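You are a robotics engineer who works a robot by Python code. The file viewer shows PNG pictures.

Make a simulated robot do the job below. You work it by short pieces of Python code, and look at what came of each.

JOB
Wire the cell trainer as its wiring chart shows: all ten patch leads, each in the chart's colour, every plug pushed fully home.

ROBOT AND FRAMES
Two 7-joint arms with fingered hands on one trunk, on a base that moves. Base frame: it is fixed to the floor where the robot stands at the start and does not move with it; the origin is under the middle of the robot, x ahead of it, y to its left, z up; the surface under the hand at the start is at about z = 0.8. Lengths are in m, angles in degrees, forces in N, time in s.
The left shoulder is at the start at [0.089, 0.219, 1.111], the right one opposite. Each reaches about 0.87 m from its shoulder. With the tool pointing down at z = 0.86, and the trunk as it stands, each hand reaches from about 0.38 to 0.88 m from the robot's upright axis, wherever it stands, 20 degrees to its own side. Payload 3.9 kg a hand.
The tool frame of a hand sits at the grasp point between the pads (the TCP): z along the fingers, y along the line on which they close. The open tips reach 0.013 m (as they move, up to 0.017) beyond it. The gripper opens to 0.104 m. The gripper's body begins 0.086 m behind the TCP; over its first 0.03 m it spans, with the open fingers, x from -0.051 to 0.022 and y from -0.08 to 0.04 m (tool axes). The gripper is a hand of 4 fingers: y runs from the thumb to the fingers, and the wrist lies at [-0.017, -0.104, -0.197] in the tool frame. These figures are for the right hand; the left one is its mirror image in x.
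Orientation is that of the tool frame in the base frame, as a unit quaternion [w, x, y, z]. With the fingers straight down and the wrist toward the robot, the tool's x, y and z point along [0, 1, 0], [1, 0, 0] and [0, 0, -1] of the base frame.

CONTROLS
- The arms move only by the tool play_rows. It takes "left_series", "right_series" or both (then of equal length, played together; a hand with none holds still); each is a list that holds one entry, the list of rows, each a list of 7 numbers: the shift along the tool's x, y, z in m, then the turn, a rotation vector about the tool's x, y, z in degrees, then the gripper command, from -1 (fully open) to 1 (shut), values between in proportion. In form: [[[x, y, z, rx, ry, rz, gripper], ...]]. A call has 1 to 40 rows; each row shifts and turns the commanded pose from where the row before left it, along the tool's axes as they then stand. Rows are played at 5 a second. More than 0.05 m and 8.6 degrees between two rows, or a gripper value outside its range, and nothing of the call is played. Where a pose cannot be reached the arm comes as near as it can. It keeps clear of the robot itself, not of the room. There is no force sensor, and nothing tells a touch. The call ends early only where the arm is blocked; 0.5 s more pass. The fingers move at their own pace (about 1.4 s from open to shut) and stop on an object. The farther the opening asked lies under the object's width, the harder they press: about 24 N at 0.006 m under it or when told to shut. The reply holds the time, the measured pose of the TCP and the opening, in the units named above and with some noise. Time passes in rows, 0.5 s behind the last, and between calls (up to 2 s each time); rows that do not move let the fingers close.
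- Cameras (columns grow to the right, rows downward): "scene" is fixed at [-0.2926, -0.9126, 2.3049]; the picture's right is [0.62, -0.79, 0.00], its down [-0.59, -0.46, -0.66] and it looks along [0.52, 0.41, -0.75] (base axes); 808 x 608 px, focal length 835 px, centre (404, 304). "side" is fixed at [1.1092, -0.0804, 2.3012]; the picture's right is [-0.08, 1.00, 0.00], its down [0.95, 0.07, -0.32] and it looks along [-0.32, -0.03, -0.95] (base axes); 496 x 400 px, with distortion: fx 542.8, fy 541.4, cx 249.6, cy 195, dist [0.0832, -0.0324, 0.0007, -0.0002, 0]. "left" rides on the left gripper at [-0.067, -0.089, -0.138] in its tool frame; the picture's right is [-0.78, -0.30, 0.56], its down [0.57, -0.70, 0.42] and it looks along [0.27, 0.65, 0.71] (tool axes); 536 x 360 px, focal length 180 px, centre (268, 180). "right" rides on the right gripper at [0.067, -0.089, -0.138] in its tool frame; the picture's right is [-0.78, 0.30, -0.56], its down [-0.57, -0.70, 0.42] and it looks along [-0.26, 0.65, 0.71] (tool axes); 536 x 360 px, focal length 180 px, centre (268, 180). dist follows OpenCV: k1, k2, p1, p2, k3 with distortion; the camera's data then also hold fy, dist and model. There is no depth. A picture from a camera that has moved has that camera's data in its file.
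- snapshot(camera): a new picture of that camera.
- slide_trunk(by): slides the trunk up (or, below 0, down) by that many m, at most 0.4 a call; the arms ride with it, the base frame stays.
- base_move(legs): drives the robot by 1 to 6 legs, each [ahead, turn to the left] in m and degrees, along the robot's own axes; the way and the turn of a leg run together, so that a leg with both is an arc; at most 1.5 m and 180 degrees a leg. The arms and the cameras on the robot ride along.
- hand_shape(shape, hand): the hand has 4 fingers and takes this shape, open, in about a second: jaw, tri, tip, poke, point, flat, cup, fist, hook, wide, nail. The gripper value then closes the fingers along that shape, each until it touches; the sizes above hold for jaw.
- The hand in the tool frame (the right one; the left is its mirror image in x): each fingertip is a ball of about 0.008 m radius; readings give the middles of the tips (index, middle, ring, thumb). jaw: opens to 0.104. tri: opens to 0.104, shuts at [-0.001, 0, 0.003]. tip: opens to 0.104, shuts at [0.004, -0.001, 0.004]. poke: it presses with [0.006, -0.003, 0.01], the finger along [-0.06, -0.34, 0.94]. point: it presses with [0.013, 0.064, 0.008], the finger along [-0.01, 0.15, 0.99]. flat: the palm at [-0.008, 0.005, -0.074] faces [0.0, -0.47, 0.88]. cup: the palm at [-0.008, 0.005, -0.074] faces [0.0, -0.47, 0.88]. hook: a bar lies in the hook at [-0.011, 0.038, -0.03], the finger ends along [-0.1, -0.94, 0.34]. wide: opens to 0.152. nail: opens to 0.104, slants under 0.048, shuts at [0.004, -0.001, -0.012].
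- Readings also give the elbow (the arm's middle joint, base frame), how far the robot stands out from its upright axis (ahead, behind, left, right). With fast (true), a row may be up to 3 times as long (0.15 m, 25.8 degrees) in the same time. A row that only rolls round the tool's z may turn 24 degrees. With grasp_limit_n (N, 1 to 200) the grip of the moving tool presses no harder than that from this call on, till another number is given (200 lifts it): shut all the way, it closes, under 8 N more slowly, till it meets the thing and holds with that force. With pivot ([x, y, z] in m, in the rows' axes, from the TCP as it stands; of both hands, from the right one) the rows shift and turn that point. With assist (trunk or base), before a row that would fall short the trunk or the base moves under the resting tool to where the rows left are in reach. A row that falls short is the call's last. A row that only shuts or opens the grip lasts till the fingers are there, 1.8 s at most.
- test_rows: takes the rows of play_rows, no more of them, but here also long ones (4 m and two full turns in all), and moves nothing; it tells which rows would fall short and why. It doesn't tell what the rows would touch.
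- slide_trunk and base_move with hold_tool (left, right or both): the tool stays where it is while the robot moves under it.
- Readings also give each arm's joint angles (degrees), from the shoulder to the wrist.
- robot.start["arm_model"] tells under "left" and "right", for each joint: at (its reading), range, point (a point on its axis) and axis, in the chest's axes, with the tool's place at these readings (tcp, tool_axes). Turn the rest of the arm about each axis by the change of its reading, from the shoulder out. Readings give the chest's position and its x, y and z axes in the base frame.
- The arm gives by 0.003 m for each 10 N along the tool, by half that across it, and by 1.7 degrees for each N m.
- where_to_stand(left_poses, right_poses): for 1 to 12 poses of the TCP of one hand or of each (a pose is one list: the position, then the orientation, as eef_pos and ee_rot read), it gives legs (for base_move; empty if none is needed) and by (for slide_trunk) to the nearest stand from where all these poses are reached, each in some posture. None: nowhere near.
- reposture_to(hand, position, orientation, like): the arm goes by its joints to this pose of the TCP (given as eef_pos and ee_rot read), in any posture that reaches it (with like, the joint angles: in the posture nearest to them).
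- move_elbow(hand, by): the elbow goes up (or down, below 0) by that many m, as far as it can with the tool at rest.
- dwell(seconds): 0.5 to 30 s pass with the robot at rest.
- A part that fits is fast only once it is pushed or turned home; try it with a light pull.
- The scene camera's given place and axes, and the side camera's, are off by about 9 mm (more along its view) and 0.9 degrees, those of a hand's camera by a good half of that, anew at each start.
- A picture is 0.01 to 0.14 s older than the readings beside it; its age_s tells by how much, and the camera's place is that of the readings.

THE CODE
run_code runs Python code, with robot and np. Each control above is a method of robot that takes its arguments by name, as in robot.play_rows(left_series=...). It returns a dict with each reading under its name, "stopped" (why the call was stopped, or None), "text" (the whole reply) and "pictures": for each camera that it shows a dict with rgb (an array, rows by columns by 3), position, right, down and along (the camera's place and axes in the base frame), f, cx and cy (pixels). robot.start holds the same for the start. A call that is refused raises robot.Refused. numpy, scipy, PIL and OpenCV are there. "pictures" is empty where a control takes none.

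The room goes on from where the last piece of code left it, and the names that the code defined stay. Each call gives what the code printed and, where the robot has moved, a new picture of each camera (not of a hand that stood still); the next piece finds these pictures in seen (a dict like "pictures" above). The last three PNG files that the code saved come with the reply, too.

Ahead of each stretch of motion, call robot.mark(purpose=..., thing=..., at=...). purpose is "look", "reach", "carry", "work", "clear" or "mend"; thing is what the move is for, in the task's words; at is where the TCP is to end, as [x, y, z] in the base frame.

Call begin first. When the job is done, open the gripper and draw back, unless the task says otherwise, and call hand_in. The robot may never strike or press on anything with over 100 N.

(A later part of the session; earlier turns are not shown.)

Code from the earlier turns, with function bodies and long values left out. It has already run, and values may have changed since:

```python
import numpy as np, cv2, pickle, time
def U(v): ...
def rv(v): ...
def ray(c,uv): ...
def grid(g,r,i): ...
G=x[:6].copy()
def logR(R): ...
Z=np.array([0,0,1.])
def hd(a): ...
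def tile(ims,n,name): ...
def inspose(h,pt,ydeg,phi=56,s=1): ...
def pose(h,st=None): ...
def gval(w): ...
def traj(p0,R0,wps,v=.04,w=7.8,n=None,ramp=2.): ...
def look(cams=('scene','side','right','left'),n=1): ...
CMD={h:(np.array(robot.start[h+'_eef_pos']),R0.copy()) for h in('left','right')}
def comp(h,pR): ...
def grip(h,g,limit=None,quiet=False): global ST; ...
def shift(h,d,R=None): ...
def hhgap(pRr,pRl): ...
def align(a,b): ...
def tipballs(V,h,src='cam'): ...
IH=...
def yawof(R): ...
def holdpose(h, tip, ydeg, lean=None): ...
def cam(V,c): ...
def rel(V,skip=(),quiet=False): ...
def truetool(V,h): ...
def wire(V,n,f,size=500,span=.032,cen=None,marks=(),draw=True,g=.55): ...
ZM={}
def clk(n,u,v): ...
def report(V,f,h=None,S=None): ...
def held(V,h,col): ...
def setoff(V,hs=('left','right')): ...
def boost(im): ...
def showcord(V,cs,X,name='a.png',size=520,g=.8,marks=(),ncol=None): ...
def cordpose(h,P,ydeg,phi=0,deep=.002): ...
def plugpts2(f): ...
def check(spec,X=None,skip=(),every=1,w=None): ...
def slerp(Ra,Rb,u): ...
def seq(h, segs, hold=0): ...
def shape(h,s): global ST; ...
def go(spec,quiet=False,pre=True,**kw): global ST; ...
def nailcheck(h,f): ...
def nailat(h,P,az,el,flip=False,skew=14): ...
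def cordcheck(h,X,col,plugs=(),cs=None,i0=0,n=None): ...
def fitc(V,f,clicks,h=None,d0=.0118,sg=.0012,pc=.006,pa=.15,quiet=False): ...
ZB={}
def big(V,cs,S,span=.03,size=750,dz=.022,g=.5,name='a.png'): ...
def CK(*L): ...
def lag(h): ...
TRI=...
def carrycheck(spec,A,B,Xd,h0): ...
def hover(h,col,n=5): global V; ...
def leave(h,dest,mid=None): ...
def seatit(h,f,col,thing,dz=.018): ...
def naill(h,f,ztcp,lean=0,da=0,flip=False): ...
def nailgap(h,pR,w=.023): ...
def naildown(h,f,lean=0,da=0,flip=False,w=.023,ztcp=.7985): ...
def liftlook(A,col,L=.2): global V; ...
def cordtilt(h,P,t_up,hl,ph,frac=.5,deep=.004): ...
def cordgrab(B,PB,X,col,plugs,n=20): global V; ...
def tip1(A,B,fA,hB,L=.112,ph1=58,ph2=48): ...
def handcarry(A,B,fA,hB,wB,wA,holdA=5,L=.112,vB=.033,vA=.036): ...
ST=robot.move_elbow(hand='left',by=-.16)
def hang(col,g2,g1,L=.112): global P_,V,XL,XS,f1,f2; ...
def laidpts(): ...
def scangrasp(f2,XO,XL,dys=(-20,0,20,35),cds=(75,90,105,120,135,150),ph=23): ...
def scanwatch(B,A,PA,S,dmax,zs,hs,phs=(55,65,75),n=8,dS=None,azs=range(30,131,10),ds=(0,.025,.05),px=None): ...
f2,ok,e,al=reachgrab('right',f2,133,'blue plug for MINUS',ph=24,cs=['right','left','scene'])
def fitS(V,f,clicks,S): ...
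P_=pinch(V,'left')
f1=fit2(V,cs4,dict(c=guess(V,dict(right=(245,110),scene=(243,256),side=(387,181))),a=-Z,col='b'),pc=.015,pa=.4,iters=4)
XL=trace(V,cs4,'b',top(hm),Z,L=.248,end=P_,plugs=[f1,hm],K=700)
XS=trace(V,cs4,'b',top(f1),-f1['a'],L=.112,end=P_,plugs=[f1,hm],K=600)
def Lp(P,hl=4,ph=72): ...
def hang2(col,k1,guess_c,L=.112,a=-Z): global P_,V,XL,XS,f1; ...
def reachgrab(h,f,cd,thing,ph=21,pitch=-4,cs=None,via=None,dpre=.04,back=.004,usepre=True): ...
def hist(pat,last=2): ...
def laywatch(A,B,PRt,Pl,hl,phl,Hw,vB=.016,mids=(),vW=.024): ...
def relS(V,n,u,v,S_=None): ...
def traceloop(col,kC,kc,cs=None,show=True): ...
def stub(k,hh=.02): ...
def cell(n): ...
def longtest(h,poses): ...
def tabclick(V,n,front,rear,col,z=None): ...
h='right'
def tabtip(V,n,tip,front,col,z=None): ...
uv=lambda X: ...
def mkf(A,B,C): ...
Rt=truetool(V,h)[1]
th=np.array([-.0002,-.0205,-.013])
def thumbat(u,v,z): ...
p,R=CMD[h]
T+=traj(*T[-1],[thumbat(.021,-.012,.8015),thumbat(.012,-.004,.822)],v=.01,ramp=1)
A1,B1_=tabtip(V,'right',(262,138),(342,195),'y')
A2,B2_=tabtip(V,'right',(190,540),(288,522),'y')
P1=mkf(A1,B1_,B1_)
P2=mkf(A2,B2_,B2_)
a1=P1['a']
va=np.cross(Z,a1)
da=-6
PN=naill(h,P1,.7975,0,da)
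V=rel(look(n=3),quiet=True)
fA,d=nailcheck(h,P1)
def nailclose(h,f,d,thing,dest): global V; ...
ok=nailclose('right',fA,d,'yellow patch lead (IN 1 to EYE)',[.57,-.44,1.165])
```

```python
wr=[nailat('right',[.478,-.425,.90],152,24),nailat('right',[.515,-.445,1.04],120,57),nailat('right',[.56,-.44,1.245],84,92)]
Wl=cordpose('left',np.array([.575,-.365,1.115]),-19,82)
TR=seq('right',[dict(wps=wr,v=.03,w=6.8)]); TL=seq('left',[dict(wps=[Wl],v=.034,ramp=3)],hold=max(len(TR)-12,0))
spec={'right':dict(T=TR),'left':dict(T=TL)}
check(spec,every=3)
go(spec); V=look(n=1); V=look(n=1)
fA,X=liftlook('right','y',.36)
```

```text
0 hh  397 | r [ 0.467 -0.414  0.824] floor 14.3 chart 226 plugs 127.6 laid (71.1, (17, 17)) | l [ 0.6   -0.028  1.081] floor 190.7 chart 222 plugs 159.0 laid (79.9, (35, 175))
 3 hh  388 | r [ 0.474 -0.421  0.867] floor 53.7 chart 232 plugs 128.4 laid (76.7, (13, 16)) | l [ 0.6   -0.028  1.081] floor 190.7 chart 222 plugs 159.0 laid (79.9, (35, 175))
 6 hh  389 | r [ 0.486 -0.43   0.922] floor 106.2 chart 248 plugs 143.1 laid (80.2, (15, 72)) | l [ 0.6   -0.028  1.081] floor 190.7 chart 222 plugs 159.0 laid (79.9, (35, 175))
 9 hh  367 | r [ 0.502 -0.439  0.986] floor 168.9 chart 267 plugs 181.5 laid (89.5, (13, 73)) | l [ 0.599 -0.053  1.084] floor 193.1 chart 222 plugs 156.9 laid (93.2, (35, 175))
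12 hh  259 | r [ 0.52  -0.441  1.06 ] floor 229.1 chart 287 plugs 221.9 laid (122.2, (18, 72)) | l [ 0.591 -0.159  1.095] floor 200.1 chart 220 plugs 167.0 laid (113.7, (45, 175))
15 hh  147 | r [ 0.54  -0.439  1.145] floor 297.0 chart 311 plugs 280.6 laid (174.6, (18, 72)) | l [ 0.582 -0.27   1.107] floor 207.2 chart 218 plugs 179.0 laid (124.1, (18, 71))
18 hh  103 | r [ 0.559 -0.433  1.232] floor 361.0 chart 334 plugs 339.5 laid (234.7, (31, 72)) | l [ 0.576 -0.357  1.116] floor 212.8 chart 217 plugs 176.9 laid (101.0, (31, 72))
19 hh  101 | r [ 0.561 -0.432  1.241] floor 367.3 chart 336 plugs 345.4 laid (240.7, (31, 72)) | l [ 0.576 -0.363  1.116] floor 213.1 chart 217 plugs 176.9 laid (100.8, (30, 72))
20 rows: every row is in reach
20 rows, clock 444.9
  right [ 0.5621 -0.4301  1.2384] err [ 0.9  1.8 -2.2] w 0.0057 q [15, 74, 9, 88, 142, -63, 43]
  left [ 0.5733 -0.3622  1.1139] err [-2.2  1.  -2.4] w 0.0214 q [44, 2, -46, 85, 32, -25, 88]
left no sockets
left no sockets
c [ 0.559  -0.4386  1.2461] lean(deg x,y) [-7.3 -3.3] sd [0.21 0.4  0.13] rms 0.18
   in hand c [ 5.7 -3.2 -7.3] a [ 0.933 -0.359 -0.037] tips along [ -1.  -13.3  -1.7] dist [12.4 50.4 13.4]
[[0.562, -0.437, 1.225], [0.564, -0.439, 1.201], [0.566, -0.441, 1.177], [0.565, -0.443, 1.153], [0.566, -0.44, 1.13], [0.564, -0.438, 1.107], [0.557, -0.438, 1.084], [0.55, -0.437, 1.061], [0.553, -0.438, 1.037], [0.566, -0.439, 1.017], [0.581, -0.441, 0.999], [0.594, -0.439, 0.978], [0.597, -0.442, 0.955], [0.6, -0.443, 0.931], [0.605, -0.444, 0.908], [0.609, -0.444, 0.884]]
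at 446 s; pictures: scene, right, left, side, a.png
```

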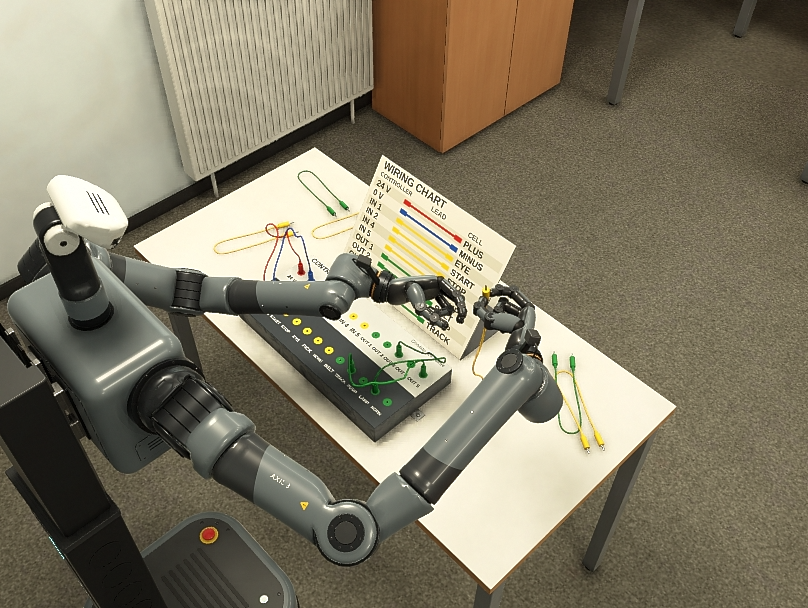

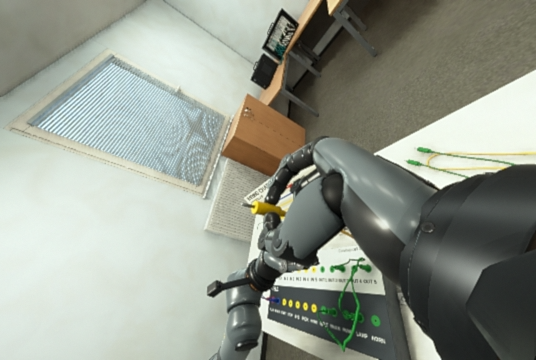

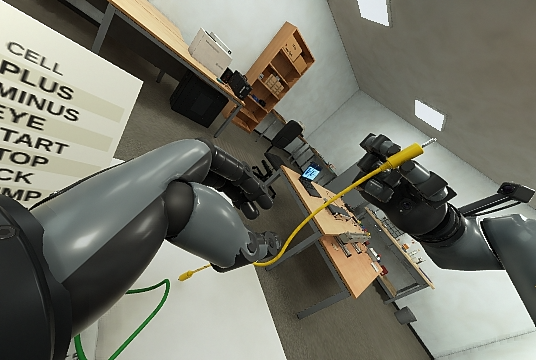

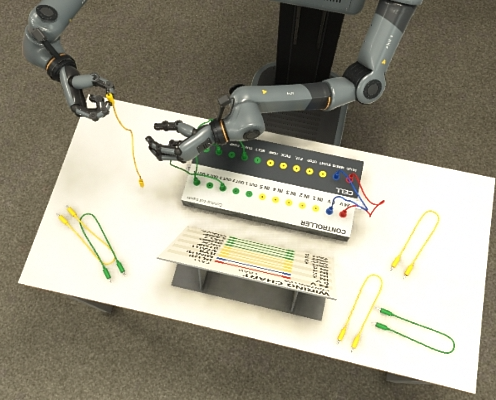

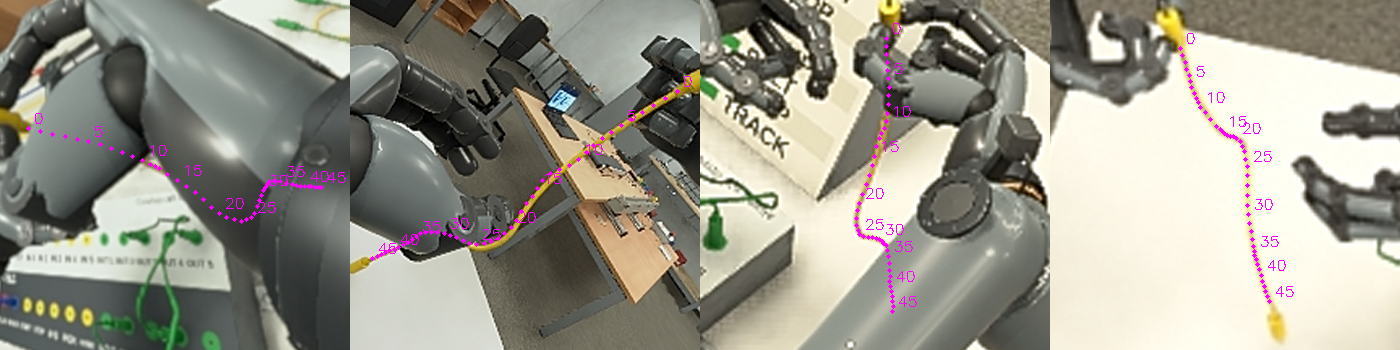

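```python
i=14; t_=U(X[i-2]-X[i+2]); PB=cordtilt('left',X[i],t_,-19,86,.55); print(X[i],(PB[1].T@t_).round(2),hhgap(CMD['right'],PB)); print([j['range'] for j in robot.start['arm_model']['left']['joints']] if 'joints' in robot.start['arm_model']['left'] else robot.start['arm_model']['left'].keys())
robot.mark(purpose='reach',thing='yellow lead: its cord',at=[float(x) for x in PB[0]])
pre=(PB[0]-PB[1][:,2]*.03,PB[1])
def cordgrab(B,PB,X,col,plugs,n=20,pre=None):
    global V
    go({B:dict(wps=([comp(B,pre)+(.02,)] if pre else [])+[comp(B,PB)],v=.014)},quiet=True)
    V,Y,c=cordcheck(B,X,col,plugs,n=n); showcord(V,[B,'scene','side'],Y,size=350,marks=[b[0] for b in tipballs(V,B)])
    if abs(c[1])<.007 and -.0065<c[2]<.0045:
        grip(B,1,10,quiet=True); print('closed',np.round(np.array(ST[B+'_fingertips'])[[0,1,3]]*1e3,1).tolist()); return True
    print('NOT closed'); return False
cordgrab('left',PB,X,'y',[fA],n=19,pre=pre); print(ST['left_joint angles'])
```

```text
[ 0.5662 -0.4371  1.1142] [-1.    0.07 -0.07] (0.062, (13, 0))
dict_keys(['at', 'range', 'point', 'axis', 'slides', 'tcp', 'tool_axes'])
left no sockets
cord in tool [ 0.5 -4.5  3.5]
closed [[-7.2, 5.3, 5.6], [11.0, 3.7, 4.6], [0.0, -11.2, 5.1]]
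[53.4, -7.2, -50.0, 66.9, 23.7, -16.9, 105.6]
at 451 s; pictures: scene, left, side, a.png
```

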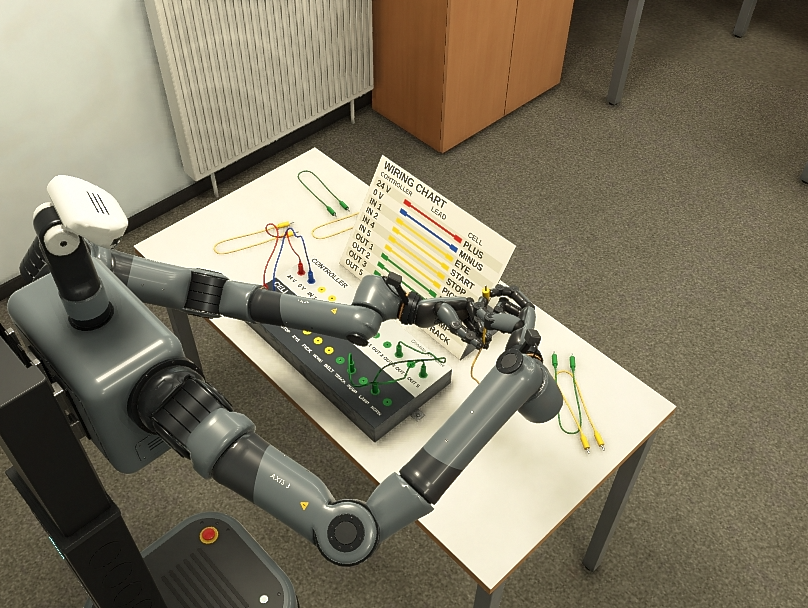

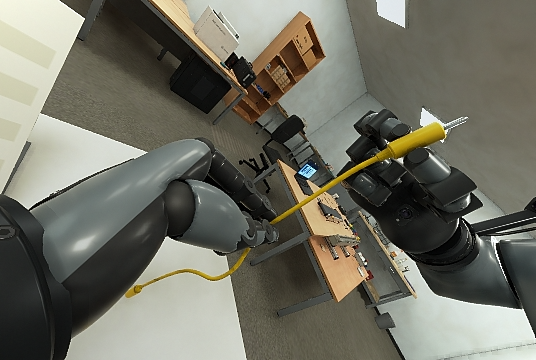

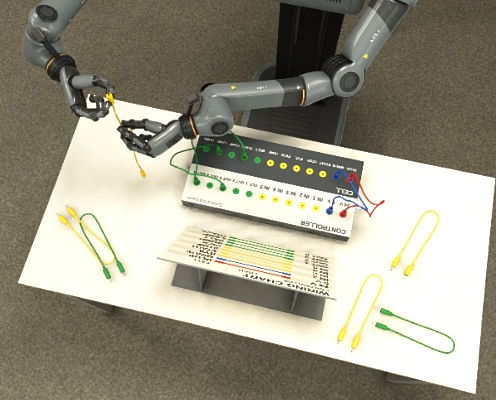

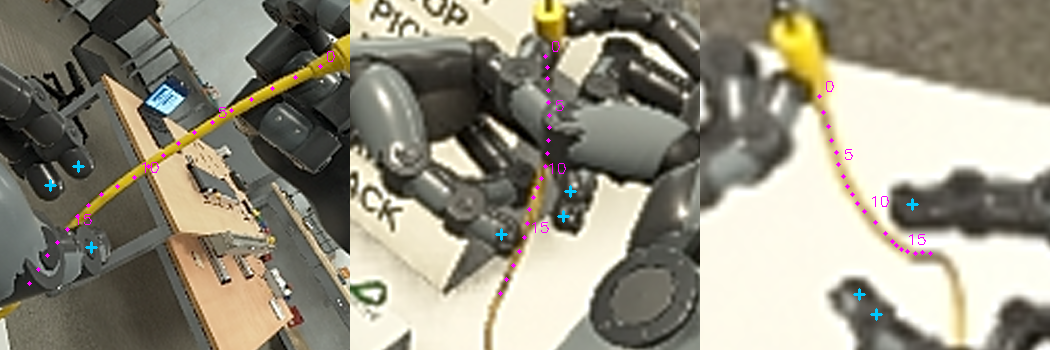

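```python
print(robot.start['arm_model']['left']['range'])
V=rel(look(n=1),quiet=True); setoff(V)
key=(1,4); S=grid(G,1,4); print(S)
wB=[cordpose('left',np.array(p),hh,ph,deep=.004) for p,hh,ph in(([.565,-.40,1.285],-19,50),([.55,-.22,1.29],-20,55),([.535,-.025,1.195],-22,58))]
wA=[inspose('right',np.array([.53,-.47,1.24]),5,60,-1),inspose('right',np.array([.54,-.32,1.10]),25,38,-1),inspose('right',np.array([.575,-.135,.985]),35,24,-1)]
spec=handcarry('right','left',fA,-19,wB,wA); check(spec,every=2)
```

```text
[[-66.0, 170.0], [-23.0, 147.0], [-147.0, 147.0], [2.0, 144.0], [-164.0, 164.0], [-115.0, 115.0], [-172.0, 172.0]]
left no sockets
[ 0.5346 -0.008   0.8531]
span [128, 125, 124, 125, 126]
 0 hh   59 | l [ 0.568 -0.438  1.12 ] floor 222.2 chart 228 plugs 186.1 laid (102.9, (35, 72)) | r [ 0.56  -0.44   1.241] floor 369.8 chart 340 plugs 348.5 laid (243.8, (31, 72))
 2 hh   61 | l [ 0.567 -0.44   1.129] floor 260.4 chart 241 plugs 231.7 laid (134.2, (29, 72)) | r [ 0.554 -0.47   1.242] floor 361.9 chart 357 plugs 362.2 laid (257.5, (31, 72))
 4 hh   68 | l [ 0.567 -0.442  1.137] floor 275.3 chart 253 plugs 251.6 laid (149.4, (30, 72)) | r [ 0.549 -0.493  1.242] floor 348.5 chart 370 plugs 373.6 laid (269.3, (31, 72))
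 6 hh   79 | l [ 0.567 -0.442  1.138] floor 278.3 chart 255 plugs 254.3 laid (152.3, (30, 72)) | r [ 0.544 -0.507  1.243] floor 349.7 chart 376 plugs 383.5 laid (279.6, (31, 72))
 8 hh  118 | l [ 0.567 -0.442  1.142] floor 287.3 chart 263 plugs 262.7 laid (161.4, (30, 72)) | r [ 0.53  -0.55   1.247] floor 353.5 chart 411 plugs 415.2 laid (312.6, (31, 72))
10 hh  111 | l [ 0.567 -0.441  1.165] floor 309.6 chart 273 plugs 283.9 laid (183.1, (31, 72)) | r [ 0.53  -0.55   1.247] floor 353.5 chart 411 plugs 415.2 laid (312.6, (31, 72))
12 hh   97 | l [ 0.566 -0.431  1.231] floor 370.9 chart 305 plugs 341.9 laid (243.1, (31, 72)) | r [ 0.53  -0.55   1.247] floor 353.5 chart 411 plugs 415.2 laid (312.6, (31, 72))
14 hh  123 | l [ 0.565 -0.406  1.284] floor 417.5 chart 332 plugs 385.2 laid (289.7, (31, 72)) | r [ 0.53  -0.549  1.247] floor 356.8 chart 410 plugs 415.4 laid (312.7, (31, 72))
16 hh  153 | l [ 0.562 -0.36   1.288] floor 417.6 chart 334 plugs 381.7 laid (290.4, (18, 71)) | r [ 0.53  -0.536  1.247] floor 383.7 chart 404 plugs 414.9 laid (310.3, (18, 72))
18 hh  199 | l [ 0.555 -0.283  1.29 ] floor 418.0 chart 346 plugs 382.3 laid (296.2, (18, 71)) | r [ 0.53  -0.508  1.245] floor 410.0 chart 392 plugs 400.9 laid (295.5, (18, 72))
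20 hh  235 | l [ 0.549 -0.209  1.29 ] floor 416.7 chart 358 plugs 381.5 laid (314.4, (18, 67)) | r [ 0.53  -0.474  1.243] floor 405.3 chart 376 plugs 383.6 laid (278.2, (18, 72))
22 hh  252 | l [ 0.544 -0.146  1.274] floor 399.9 chart 360 plugs 367.4 laid (322.9, (18, 63)) | r [ 0.532 -0.427  1.211] floor 359.5 chart 341 plugs 335.0 laid (230.4, (18, 72))
24 hh  261 | l [ 0.539 -0.084  1.24 ] floor 365.1 chart 354 plugs 340.6 laid (285.5, (34, 175)) | r [ 0.536 -0.369  1.148] floor 283.4 chart 291 plugs 255.1 laid (153.7, (18, 71))
26 hh  249 | l [ 0.536 -0.04   1.208] floor 331.8 chart 345 plugs 314.4 laid (239.8, (31, 175)) | r [ 0.542 -0.309  1.094] floor 224.6 chart 254 plugs 190.5 laid (101.4, (18, 69))
28 hh  217 | l [ 0.535 -0.025  1.196] floor 319.9 chart 342 plugs 298.4 laid (224.1, (31, 175)) | r [ 0.551 -0.248  1.053] floor 183.8 chart 228 plugs 153.0 laid (82.2, (0, 63))
30 hh  179 | l [ 0.535 -0.025  1.196] floor 319.9 chart 342 plugs 298.4 laid (224.1, (31, 175)) | r [ 0.564 -0.185  1.015] floor 146.4 chart 208 plugs 114.9 laid (80.5, (2, 60))
32 hh  150 | l [ 0.535 -0.025  1.196] floor 319.9 chart 342 plugs 298.4 laid (224.1, (31, 175)) | r [ 0.574 -0.141  0.992] floor 123.9 chart 194 plugs 97.6 laid (78.0, (0, 46))
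33 hh  145 | l [ 0.535 -0.025  1.196] floor 319.9 chart 342 plugs 298.4 laid (224.1, (31, 175)) | r [ 0.575 -0.136  0.989] floor 121.2 chart 193 plugs 96.0 laid (77.1, (0, 46))
34 rows: every row is in reach
at 452 s; pictures: scene, side
```

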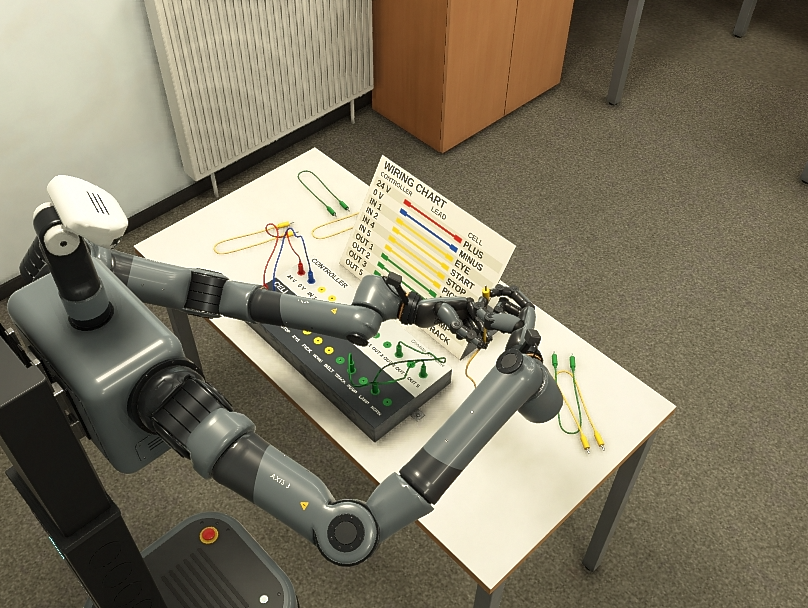

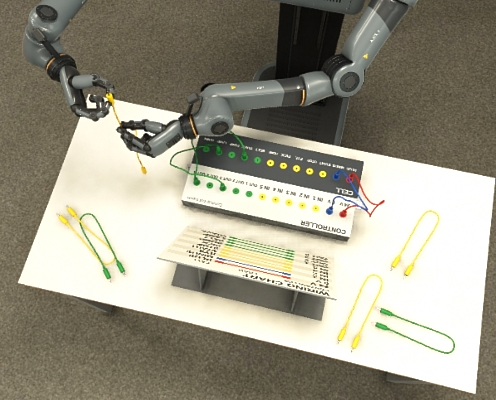

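```python
wB=[cordpose('left',np.array(p),hh,ph,deep=.004) for p,hh,ph in(([.565,-.40,1.295],-19,50),([.55,-.22,1.30],-20,55),([.535,-.025,1.195],-22,58))]
spec=handcarry('right','left',fA,-19,wB,wA)
robot.mark(purpose='carry',thing='yellow patch lead (IN 1 to EYE)',at=[.535,-.025,1.195])
go(spec); shape('right','tri'); print(ST['chest position'])
V=rel(look(n=1),quiet=True)
```

```text
span [128, 125, 124, 125, 126]
34 rows, clock 460.3
  left [ 0.533  -0.024   1.1955] err [-1.8  1.5 -0.3] w 0.0 q [32, 74, -20, 136, 86, -40, 72]
  right [ 0.5754 -0.1346  0.9899] err [0.1 1.1 0.8] w 0.0301 q [37, 49, -35, 110, 78, -62, 14]
[0.0368, 0.0023, 1.2352]
at 462 s; pictures: scene, right, left, side
```

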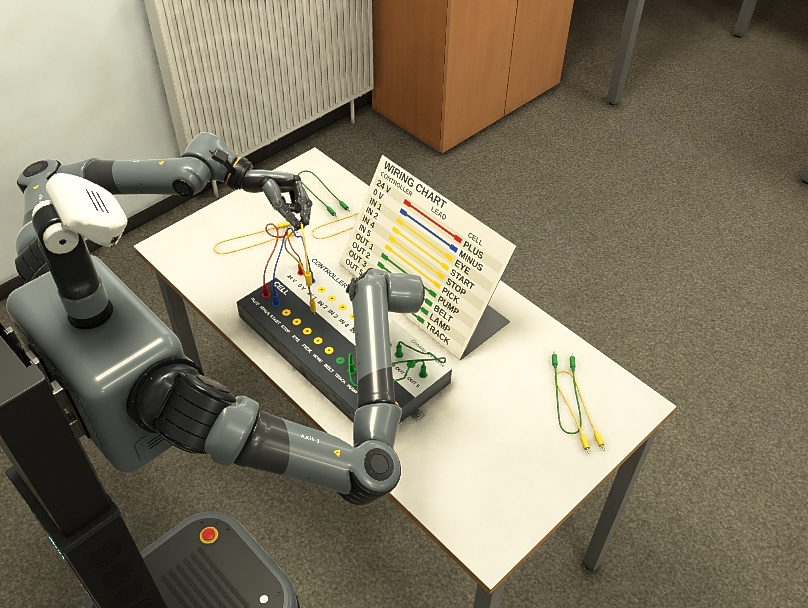

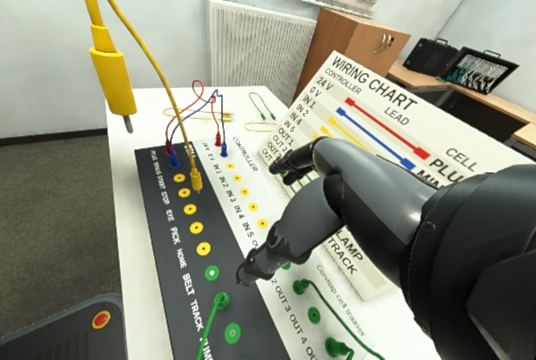

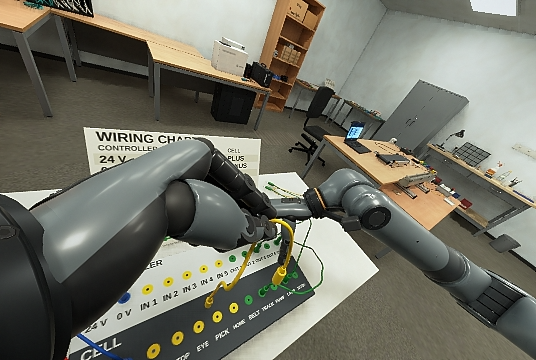

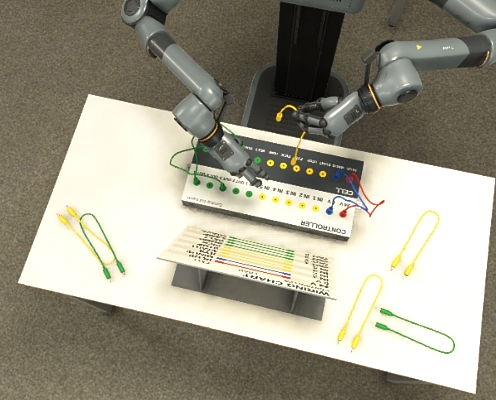

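```python
hang('y',dict(right=(196,180),left=(209,301),scene=(313,305),side=(294,164)),dict(right=(113,82),left=(279,275),scene=(309,277),side=(279,117)))
XO=np.r_[plugpts2(f1),XS]; h0=yawof(CMD['left'][1]); print(S,h0)
scangrasp(f2,XO,XL,dys=(0,20),ph=21)
IH['right']=TRI['right']; PRt=holdpose('right',S+[0,0,.006],30)
dS=(np.r_[XS[:8],plugpts2(f1)]-P_)@rv([0,0,-h0]).T
res=scanwatch('left','right',PRt,S,.215,(1.0,1.025,1.05,1.075),range(-30,31,10),dS=dS)
```

```text
[ 0.5493 -0.0202  0.9354] [[1.11, 0.24], [-1.15, 0.07], [-0.42, 0.09], [-0.61, -2.32]]
c [ 0.5459 -0.0138  0.9365] lean(deg x,y) [-0.3 -1. ] sd [0.37 0.51 0.47] rms 0.21
[ 0.4971 -0.0693  1.0951] [[0.68, -0.41], [0.54, 0.33], [-1.48, 1.55], [-0.14, -0.81]]
c [ 0.499  -0.0684  1.0929] lean(deg x,y) [-4.5 -2.2] sd [0.08 0.37 0.09] rms 0.15
pinch [ 0.533  -0.0243  1.1922]
[[0.546, -0.013, 0.958], [0.543, -0.015, 0.99], [0.541, -0.013, 1.022], [0.538, -0.01, 1.053], [0.53, -0.004, 1.084], [0.517, 0.004, 1.112], [0.515, 0.002, 1.143], [0.524, -0.012, 1.17]]
[ 0.5346 -0.008   0.8531] -20.057161908049196
0  | 75:   0   7 los  88 | 90: -11   8 los  72 | 105: -10  10 los  55 | 120:   0  11 los  36 | 135:   7  12 los  18 | 150:  10  13 los   9
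20  | 75:  20   5 los 105 | 90:   4   7 los  93 | 105:  -8   8 los  78 | 120: -11   9 los  61 | 135:  -4  11 los  43 | 150:   5  12 los  24
[0.535, 0.176, 1.0] 10 75 gap 0.155 az 112 daz 78 el 40 los 0.014 0.064 0.041 px [298.0, 295.0] short 99.1 21 laid 66.9
[0.567, 0.173, 1.0] -10 75 gap 0.153 az 98 daz 92 el 39 los 0.013 0.045 0.026 px [292.0, 277.0] short 98.8 12 laid 39.3
[0.535, 0.176, 1.0] 0 75 gap 0.156 az 108 daz 82 el 39 los 0.014 0.058 0.026 px [292.0, 277.0] short 103.6 30 laid 66.5
[0.535, 0.176, 1.0] 20 75 gap 0.152 az 116 daz 74 el 41 los 0.014 0.07 0.058 px [301.0, 317.0] short 96.7 12 laid 67.5
[0.535, 0.176, 1.0] -10 75 gap 0.153 az 103 daz 87 el 38 los 0.007 0.052 0.011 px [286.0, 260.0] short 110.0 40 laid 62.1
[0.567, 0.173, 1.0] -20 75 gap 0.15 az 93 daz 97 el 38 los 0.007 0.038 0.011 px [286.0, 260.0] short 105.1 21 laid 30.6
[0.503, 0.173, 1.0] 0 75 gap 0.156 az 113 daz 77 el 38 los 0.007 0.064 0.011 px [286.0, 260.0] short 113.0 60 laid 81.9
[0.587, 0.136, 1.0] -10 75 gap 0.12 az 94 daz 96 el 42 los 0.011 0.046 0.031 px [285.0, 294.0] short 61.3 12 laid 23.2
at 464 s; pictures: a.png
```

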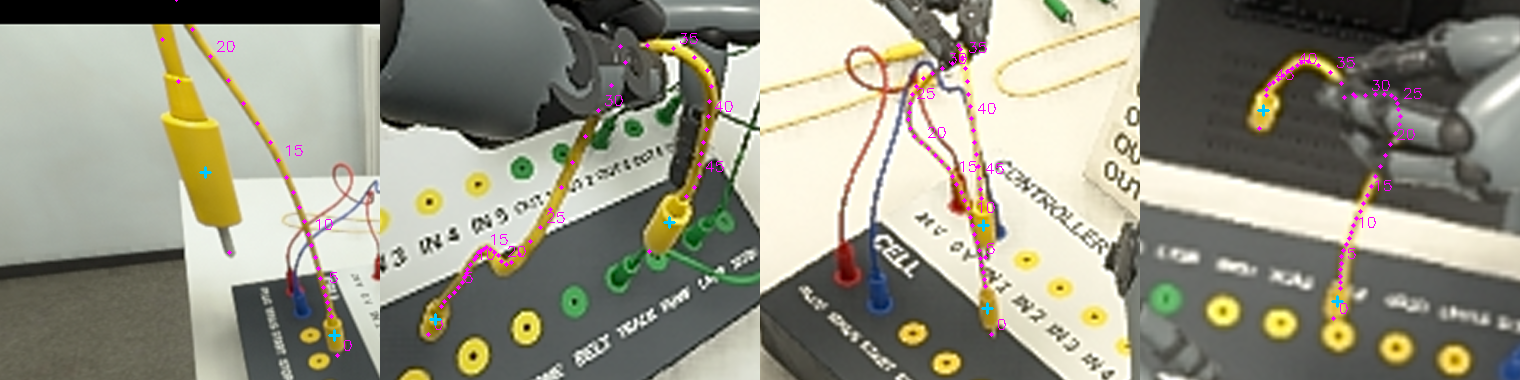

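```python
fg,ok,e,al=reachgrab('right',f2,135,'yellow plug for EYE',ph=21,cs=['right','left','scene'],back=.003)
```

```text
laid 71.5
c [ 0.5461 -0.0127  0.9368] lean(deg x,y) [-0.6  1.5] sd [0.45 0.44 0.56] rms 0.22
   in hand c [0.6 0.6 5.2] a [-0.324 -0.046  0.945] tips along [-4.2  1.1 -0.9] dist [23.6 25.3 24. ]
axis off centre mm [2.1 0.7] tips along -1.6
at 467 s; pictures: scene, right, side, c.png
```

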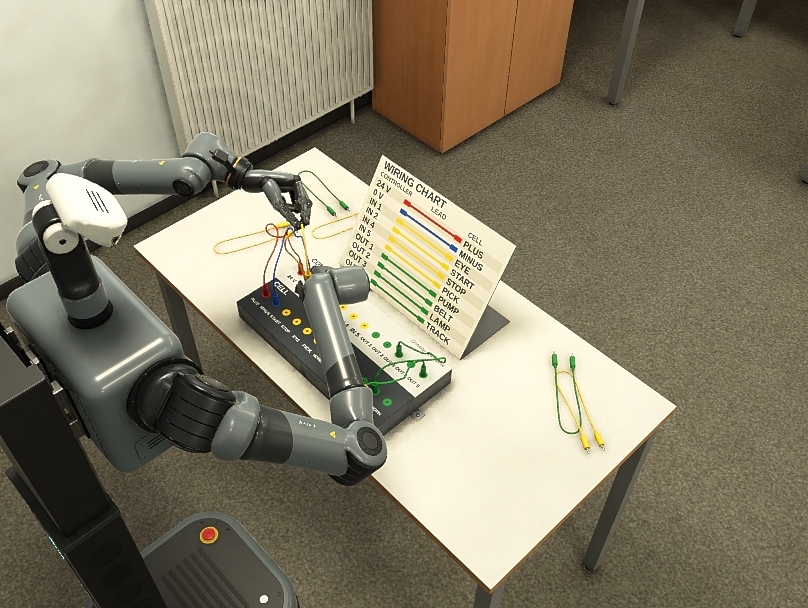

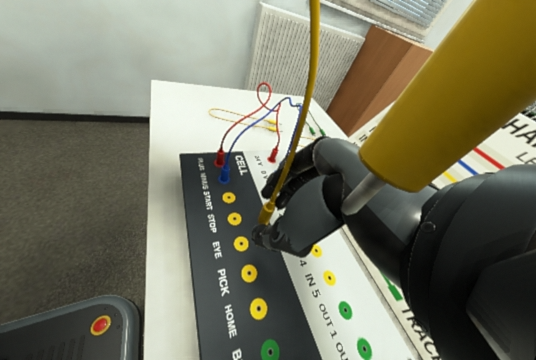

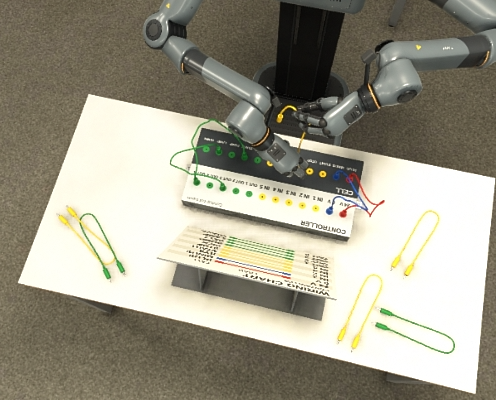

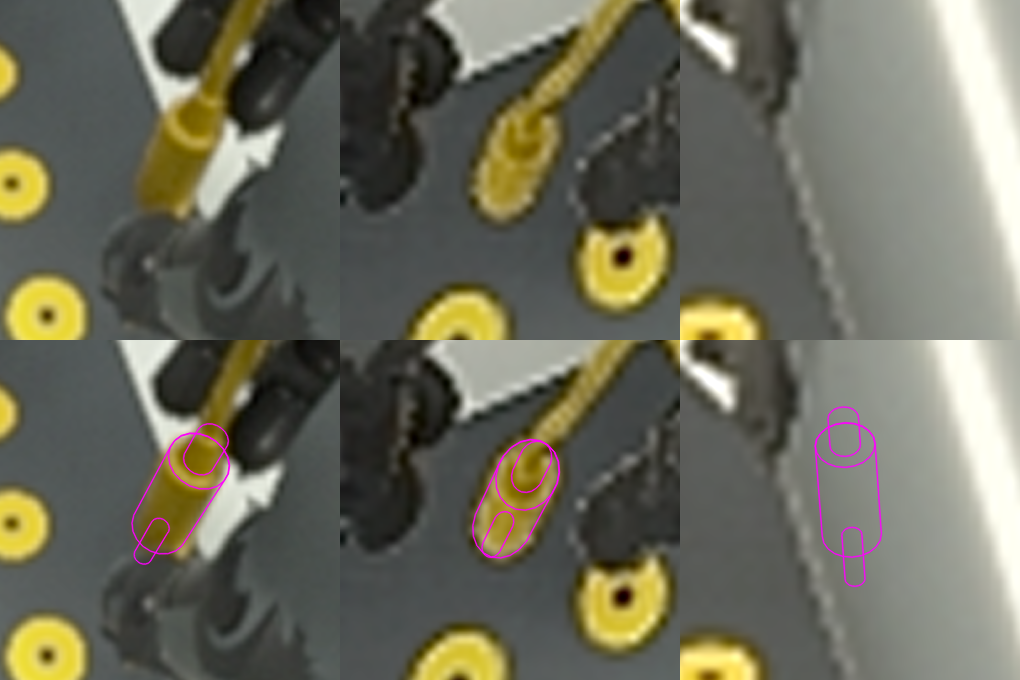

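```python
def nudgeclose(h,ex,ey,dal=0.,force=18):
    p,R=CMD[h]; d=R@np.array([ex,ey,0])+R@IH[h][1]*dal
    T=traj(p,R,[(p+d,R)],n=1,ramp=1); go({h:dict(T=T)},quiet=True)
    grip(h,1,force,quiet=True); tp=np.array(ST[h+'_fingertips'])[[0,1,3]]*1e3; print('closed',tp.round(1).tolist()); return tp
tp=nudgeclose(h,.0021,0,-.0005)
V=rel(look(n=4),quiet=True); setoff(V); big(V,['right','left'],fg['c'],span=.026,dz=0)
```

```text
closed [[7.2, 8.0, 3.9], [-11.0, 8.4, 4.3], [0.2, -11.3, 2.2]]
at 469 s; pictures: scene, right, side, a.png
```

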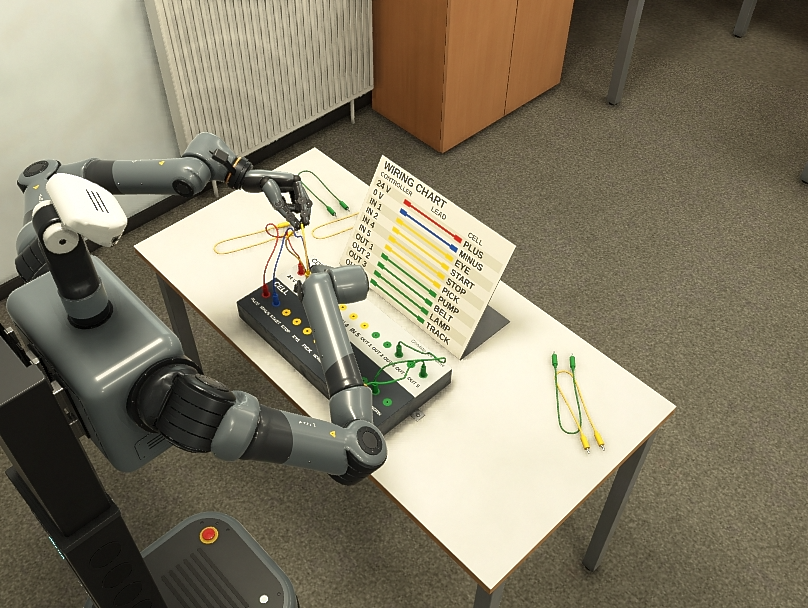

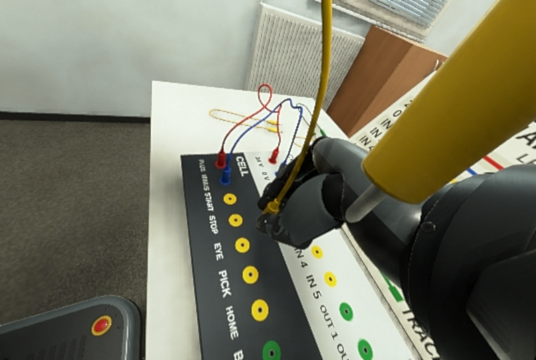

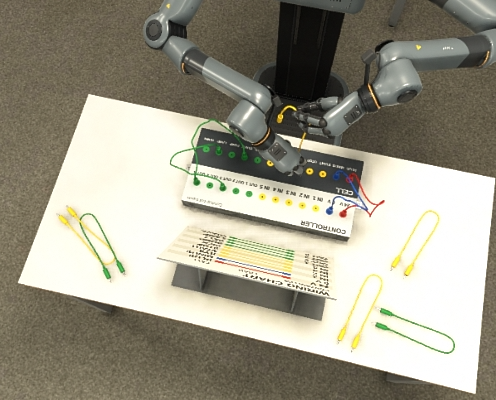

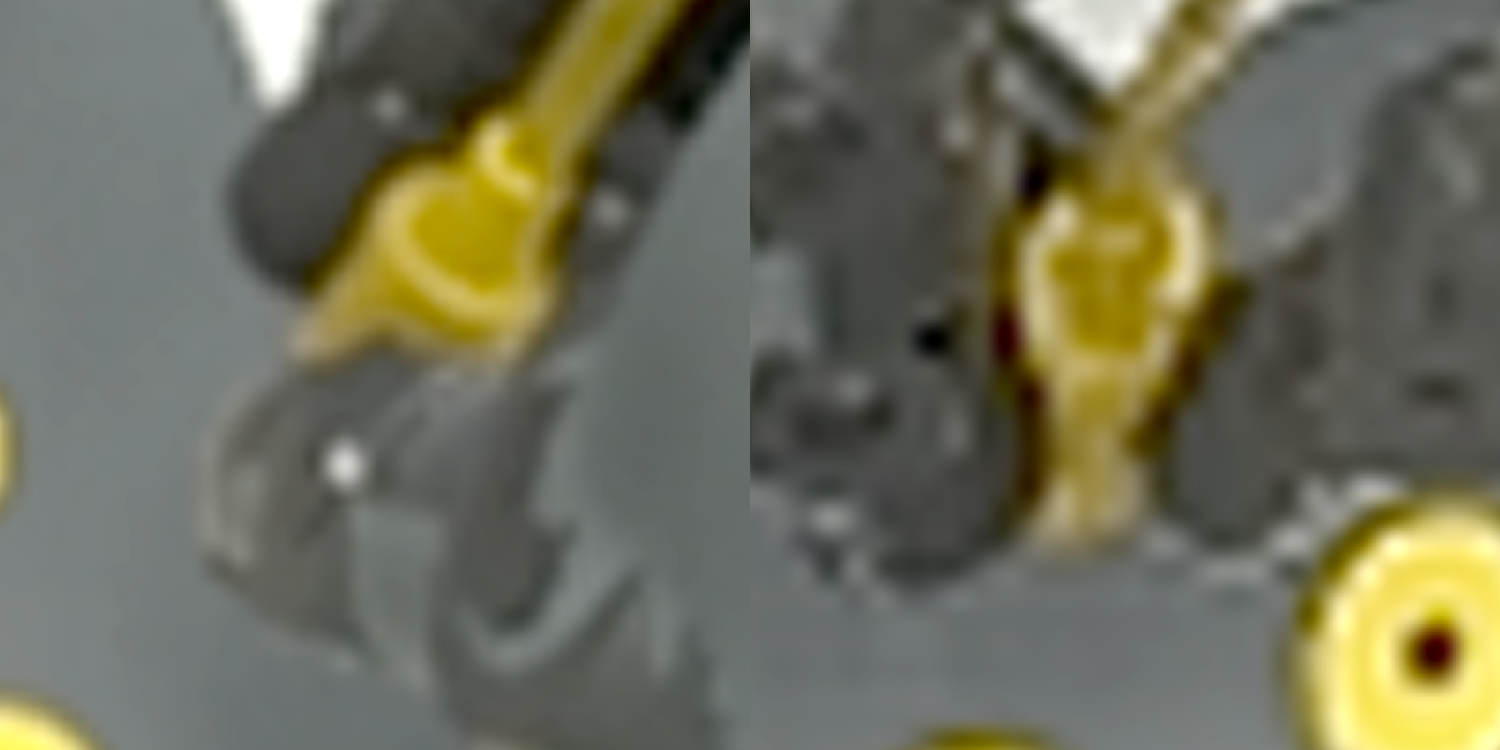

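```python
IH['right']=(np.array([-.0015,.0008,.0065]),U([-.22,-.11,.97])); PRt=holdpose('right',S+[0,0,.007],30)
pr,Rr=CMD['right']; Hw=Lp([.53,.168,1.008],2,75)
TB=traj(*CMD['left'],[Lp([.525,.025,1.178],-16,60),Lp([.522,.105,1.11],-6,67),Hw],.022,ramp=2)
TA=[CMD['right']]*3+traj(pr,Rr,[(PRt[0]+[0,0,.018],slerp(Rr,PRt[1],.85)),comp('right',PRt)+(.007,)],.012,n=len(TB)-3)
spec={'right':dict(T=TA),'left':dict(T=TB)}
carrycheck(spec,'right','left',np.r_[XS[:8],plugpts2(f1)],h0); check(spec,every=3)
```

```text
dangling gap, span, hands [(10.9, 252, 83), (22.3, 247, 94), (35.8, 241, 108), (45.9, 237, 117), (49.9, 234, 126), (53.5, 231, 134), (57.8, 228, 141), (63.2, 225, 141), (70.7, 222, 142), (75.2, 219, 144), (80.9, 216, 146), (88.4, 214, 149), (95.0, 212, 152), (97.3, 211, 153)]
 0 hh   83 | r [ 0.544 -0.014  0.943] floor 75.4 chart 213 plugs 108.2 laid (103.9, (13, 178)) | l [ 0.533 -0.02   1.195] floor 318.4 chart 344 plugs 295.1 laid (221.2, (31, 175))
 3 hh  117 | r [ 0.543 -0.013  0.941] floor 73.5 chart 213 plugs 106.9 laid (103.9, (13, 178)) | l [0.524 0.038 1.171] floor 293.1 chart 351 plugs 257.2 laid (189.0, (31, 175))
 6 hh  141 | r [ 0.536 -0.01   0.921] floor 54.6 chart 214 plugs 95.5 laid (96.0, (12, 146)) | l [0.522 0.092 1.125] floor 243.3 chart 339 plugs 206.0 laid (152.5, (31, 174))
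 9 hh  144 | r [ 0.532 -0.009  0.905] floor 39.2 chart 212 plugs 89.5 laid (91.7, (11, 143)) | l [0.524 0.134 1.071] floor 186.1 chart 319 plugs 151.9 laid (113.5, (31, 104))
12 hh  152 | r [ 0.531 -0.009  0.895] floor 28.6 chart 209 plugs 87.1 laid (84.5, (43, 45)) | l [0.529 0.165 1.014] floor 130.3 chart 296 plugs 106.3 laid (73.5, (31, 104))
13 hh  153 | r [ 0.531 -0.009  0.894] floor 27.9 chart 208 plugs 87.1 laid (84.0, (43, 45)) | l [0.53  0.168 1.009] floor 125.3 chart 294 plugs 102.6 laid (71.0, (31, 104))
14 rows: every row is in reach
at 469 s; pictures: scene, side
```

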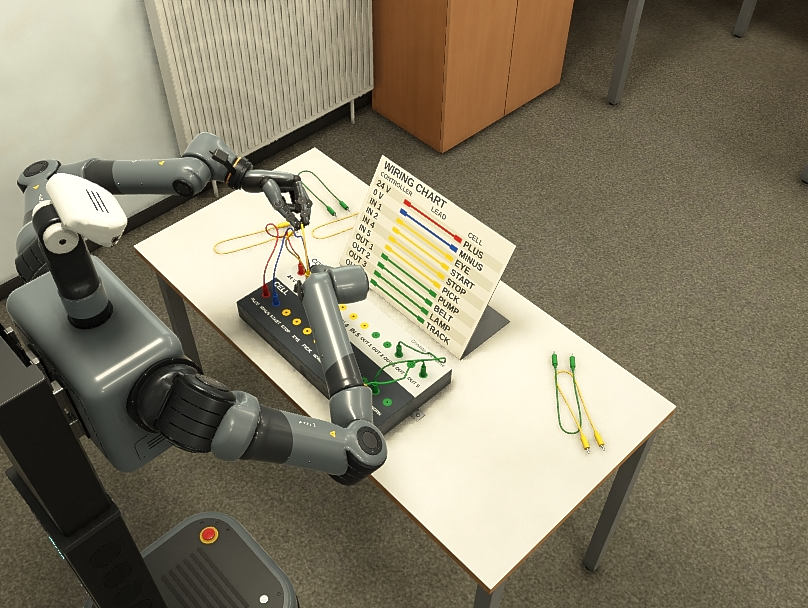

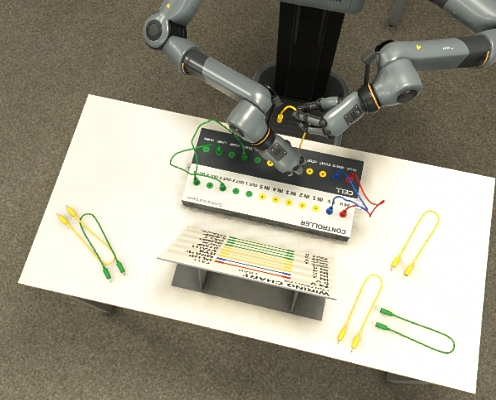

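```python
robot.mark(purpose='carry',thing='yellow plug over EYE',at=[float(x) for x in PRt[0]])
go(spec); hover('right','y')
```

```text
14 rows, clock 472.5
  right [ 0.5335 -0.0068  0.8937] err [ 2.2  2.6 -0.2] w 0.0048 q [30, 34, -56, 115, 30, -55, 38]
  left [0.5312 0.1687 1.009 ] err [1.2 1.  0. ] w 0.0 q [-29, 53, 11, 131, 106, -27, 27]
left n 2 dt [1.05 6.14 0.81] dr [-0.01  0.01  0.02] sd [0.67 1.34 0.84] max px 0.17
right n 8 dt [ 0.46 -0.41  0.63] dr [-0.01 -0.02  0.01] sd [0.19 0.22 0.21] max px 0.15
 right true [ 0.5327 -0.007   0.8947] minus cmd mm [1.41 2.47 0.81] deg [ 0.27 -0.08 -0.07] tips [[7.2, 8.0, 3.9], [-11.0, 6.4, 4.1], [0.2, -11.3, 2.2]]
at 473 s; pictures: scene, right, left, side, a.png, b.png
```

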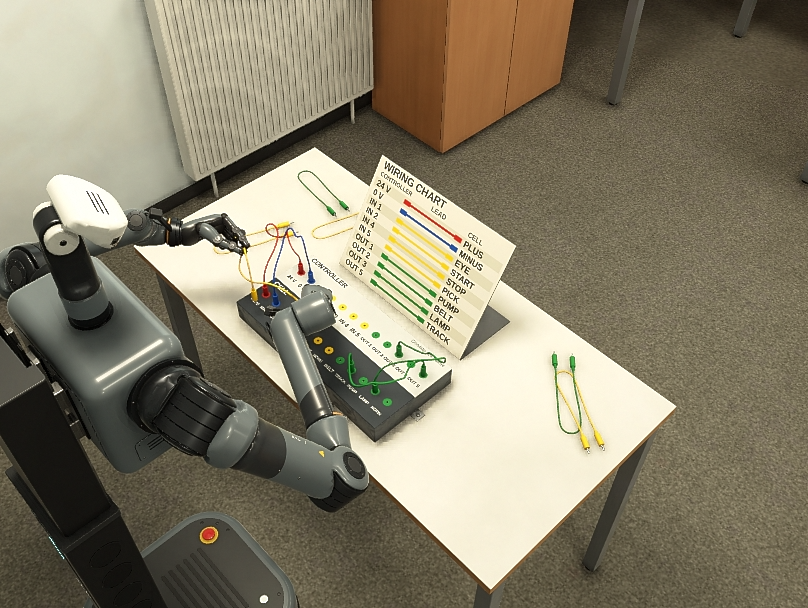

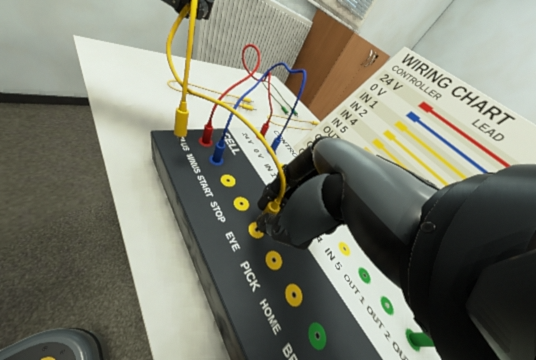

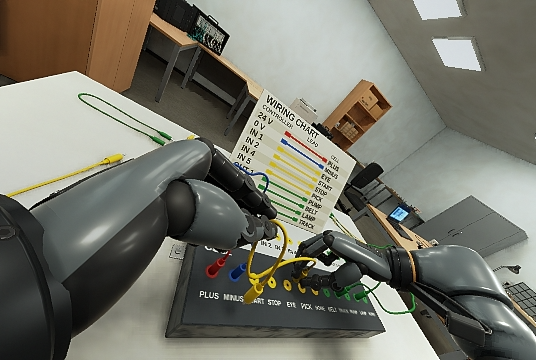

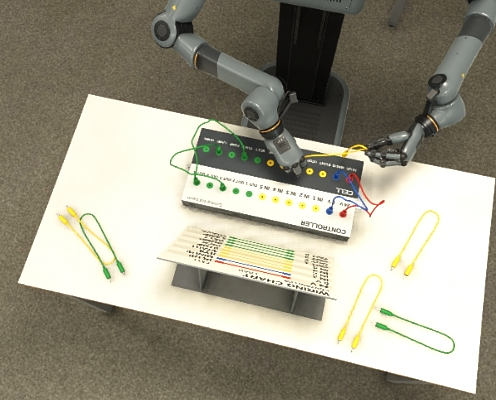

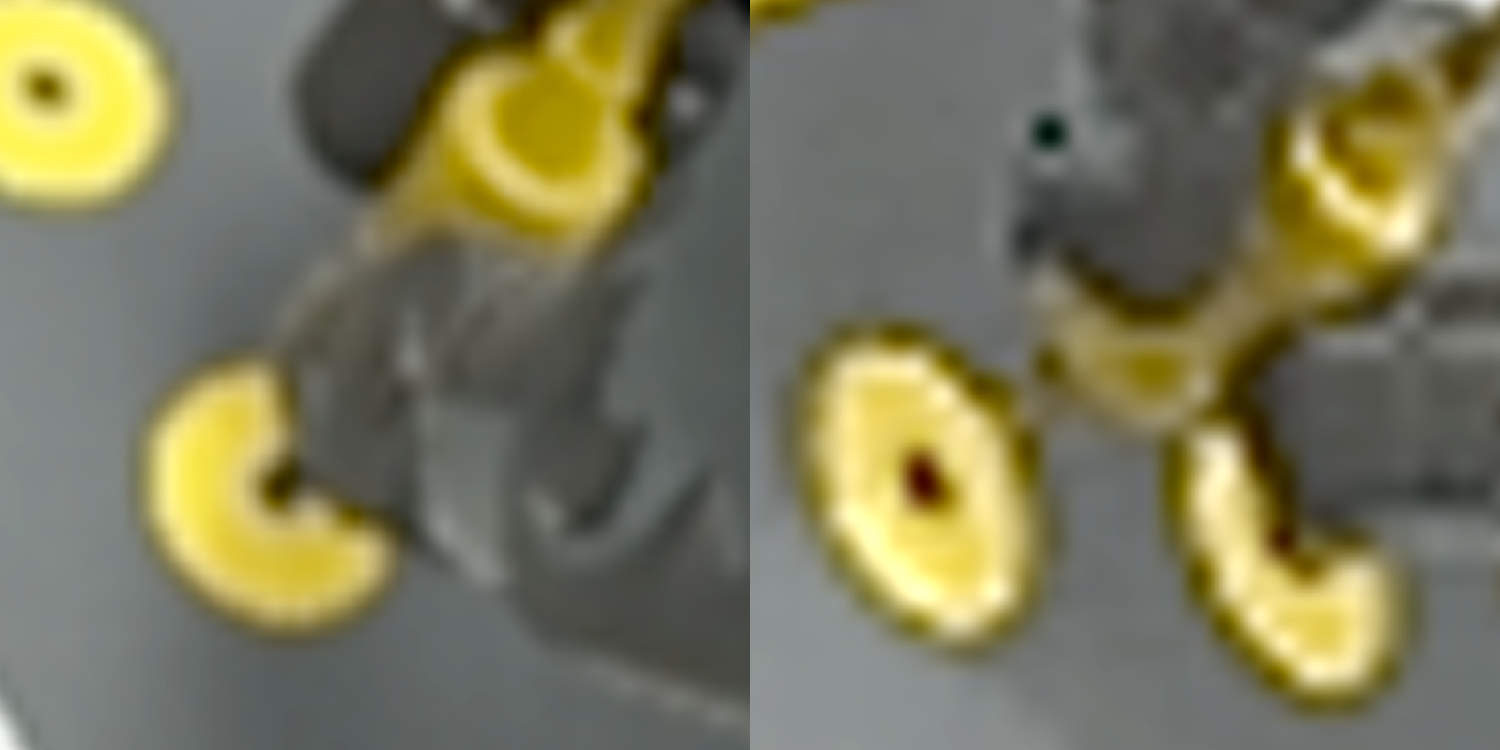

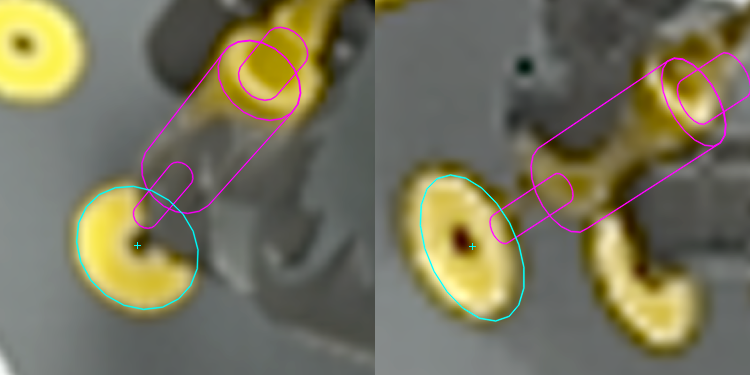

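```python
def relS(V,n,u,v,S_=None,reset=True):
    S_=S if S_ is None else S_
    for k in ZB: ZM[k]=ZB[k].copy()
    if reset: V[n].pop('cc',None); V[n].pop('dt',None)
    uv=clk(n,u%750,v); c=dict(cam(V,n)); d0=ray(c,uv); d1=U(S_-c['t']); Q=align(U(d0),d1); c['R']=Q@c['R']; V[n]['cc']=c; print(n,'turned by deg',np.degrees(np.linalg.norm(logR(Q))).round(2))
relS(V,'left',924,481)
ck=CK(('right','rear',548,138,.4),('right','top',610,38,.9),('right','edge',400,185,.7),('right','edge',620,215,.7),
      ('left','ring',1303,150,.5),('left','ring',1350,208,.5),('left','ring',1405,232,.6),('left','fring',1035,300,.7),('left','fring',1085,395,.7),('left','fring',1150,428,.7),('left','edge',1385,285,.8),('left','axis',1040,402,1.))
f=fitc(V,held(V,h,'y'),ck,h,pc=.004,pa=.1); report(V,f,h,S)
tile([boost(wire(V,n_,f,600,.027,cen=S+[0,0,.02],g=.5,marks=[S])) for n_ in('right','left')],2,'b.png')
```

```text
left turned by deg 0.37
  residuals [('r', 'rear', [-0.1, -0.0]), ('r', 'top', [-0.4, 1.8]), ('r', 'edge', [-0.1]), ('r', 'edge', [0.9]), ('l', 'ring', [0.5]), ('l', 'ring', [0.3]), ('l', 'ring', [0.2]), ('l', 'fring', [0.8]), ('l', 'fring', [0.2]), ('l', 'fring', [-0.3]), ('l', 'edge', [0.6]), ('l', 'axis', [-0.9])]
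c [ 0.5349 -0.0068  0.8894] lean(deg x,y) [-4.8 -2. ] sd [1.4  1.43 0.65] rms 0.81
   tip-socket mm [-2.05  0.19  9.31]
   in hand c [-2.2  1.4  5.2] a [-0.212 -0.2    0.957] tips along [-4.5 -0.2 -0.8] dist [10.7 10.2 13.2]
at 473 s; pictures: b.png
```

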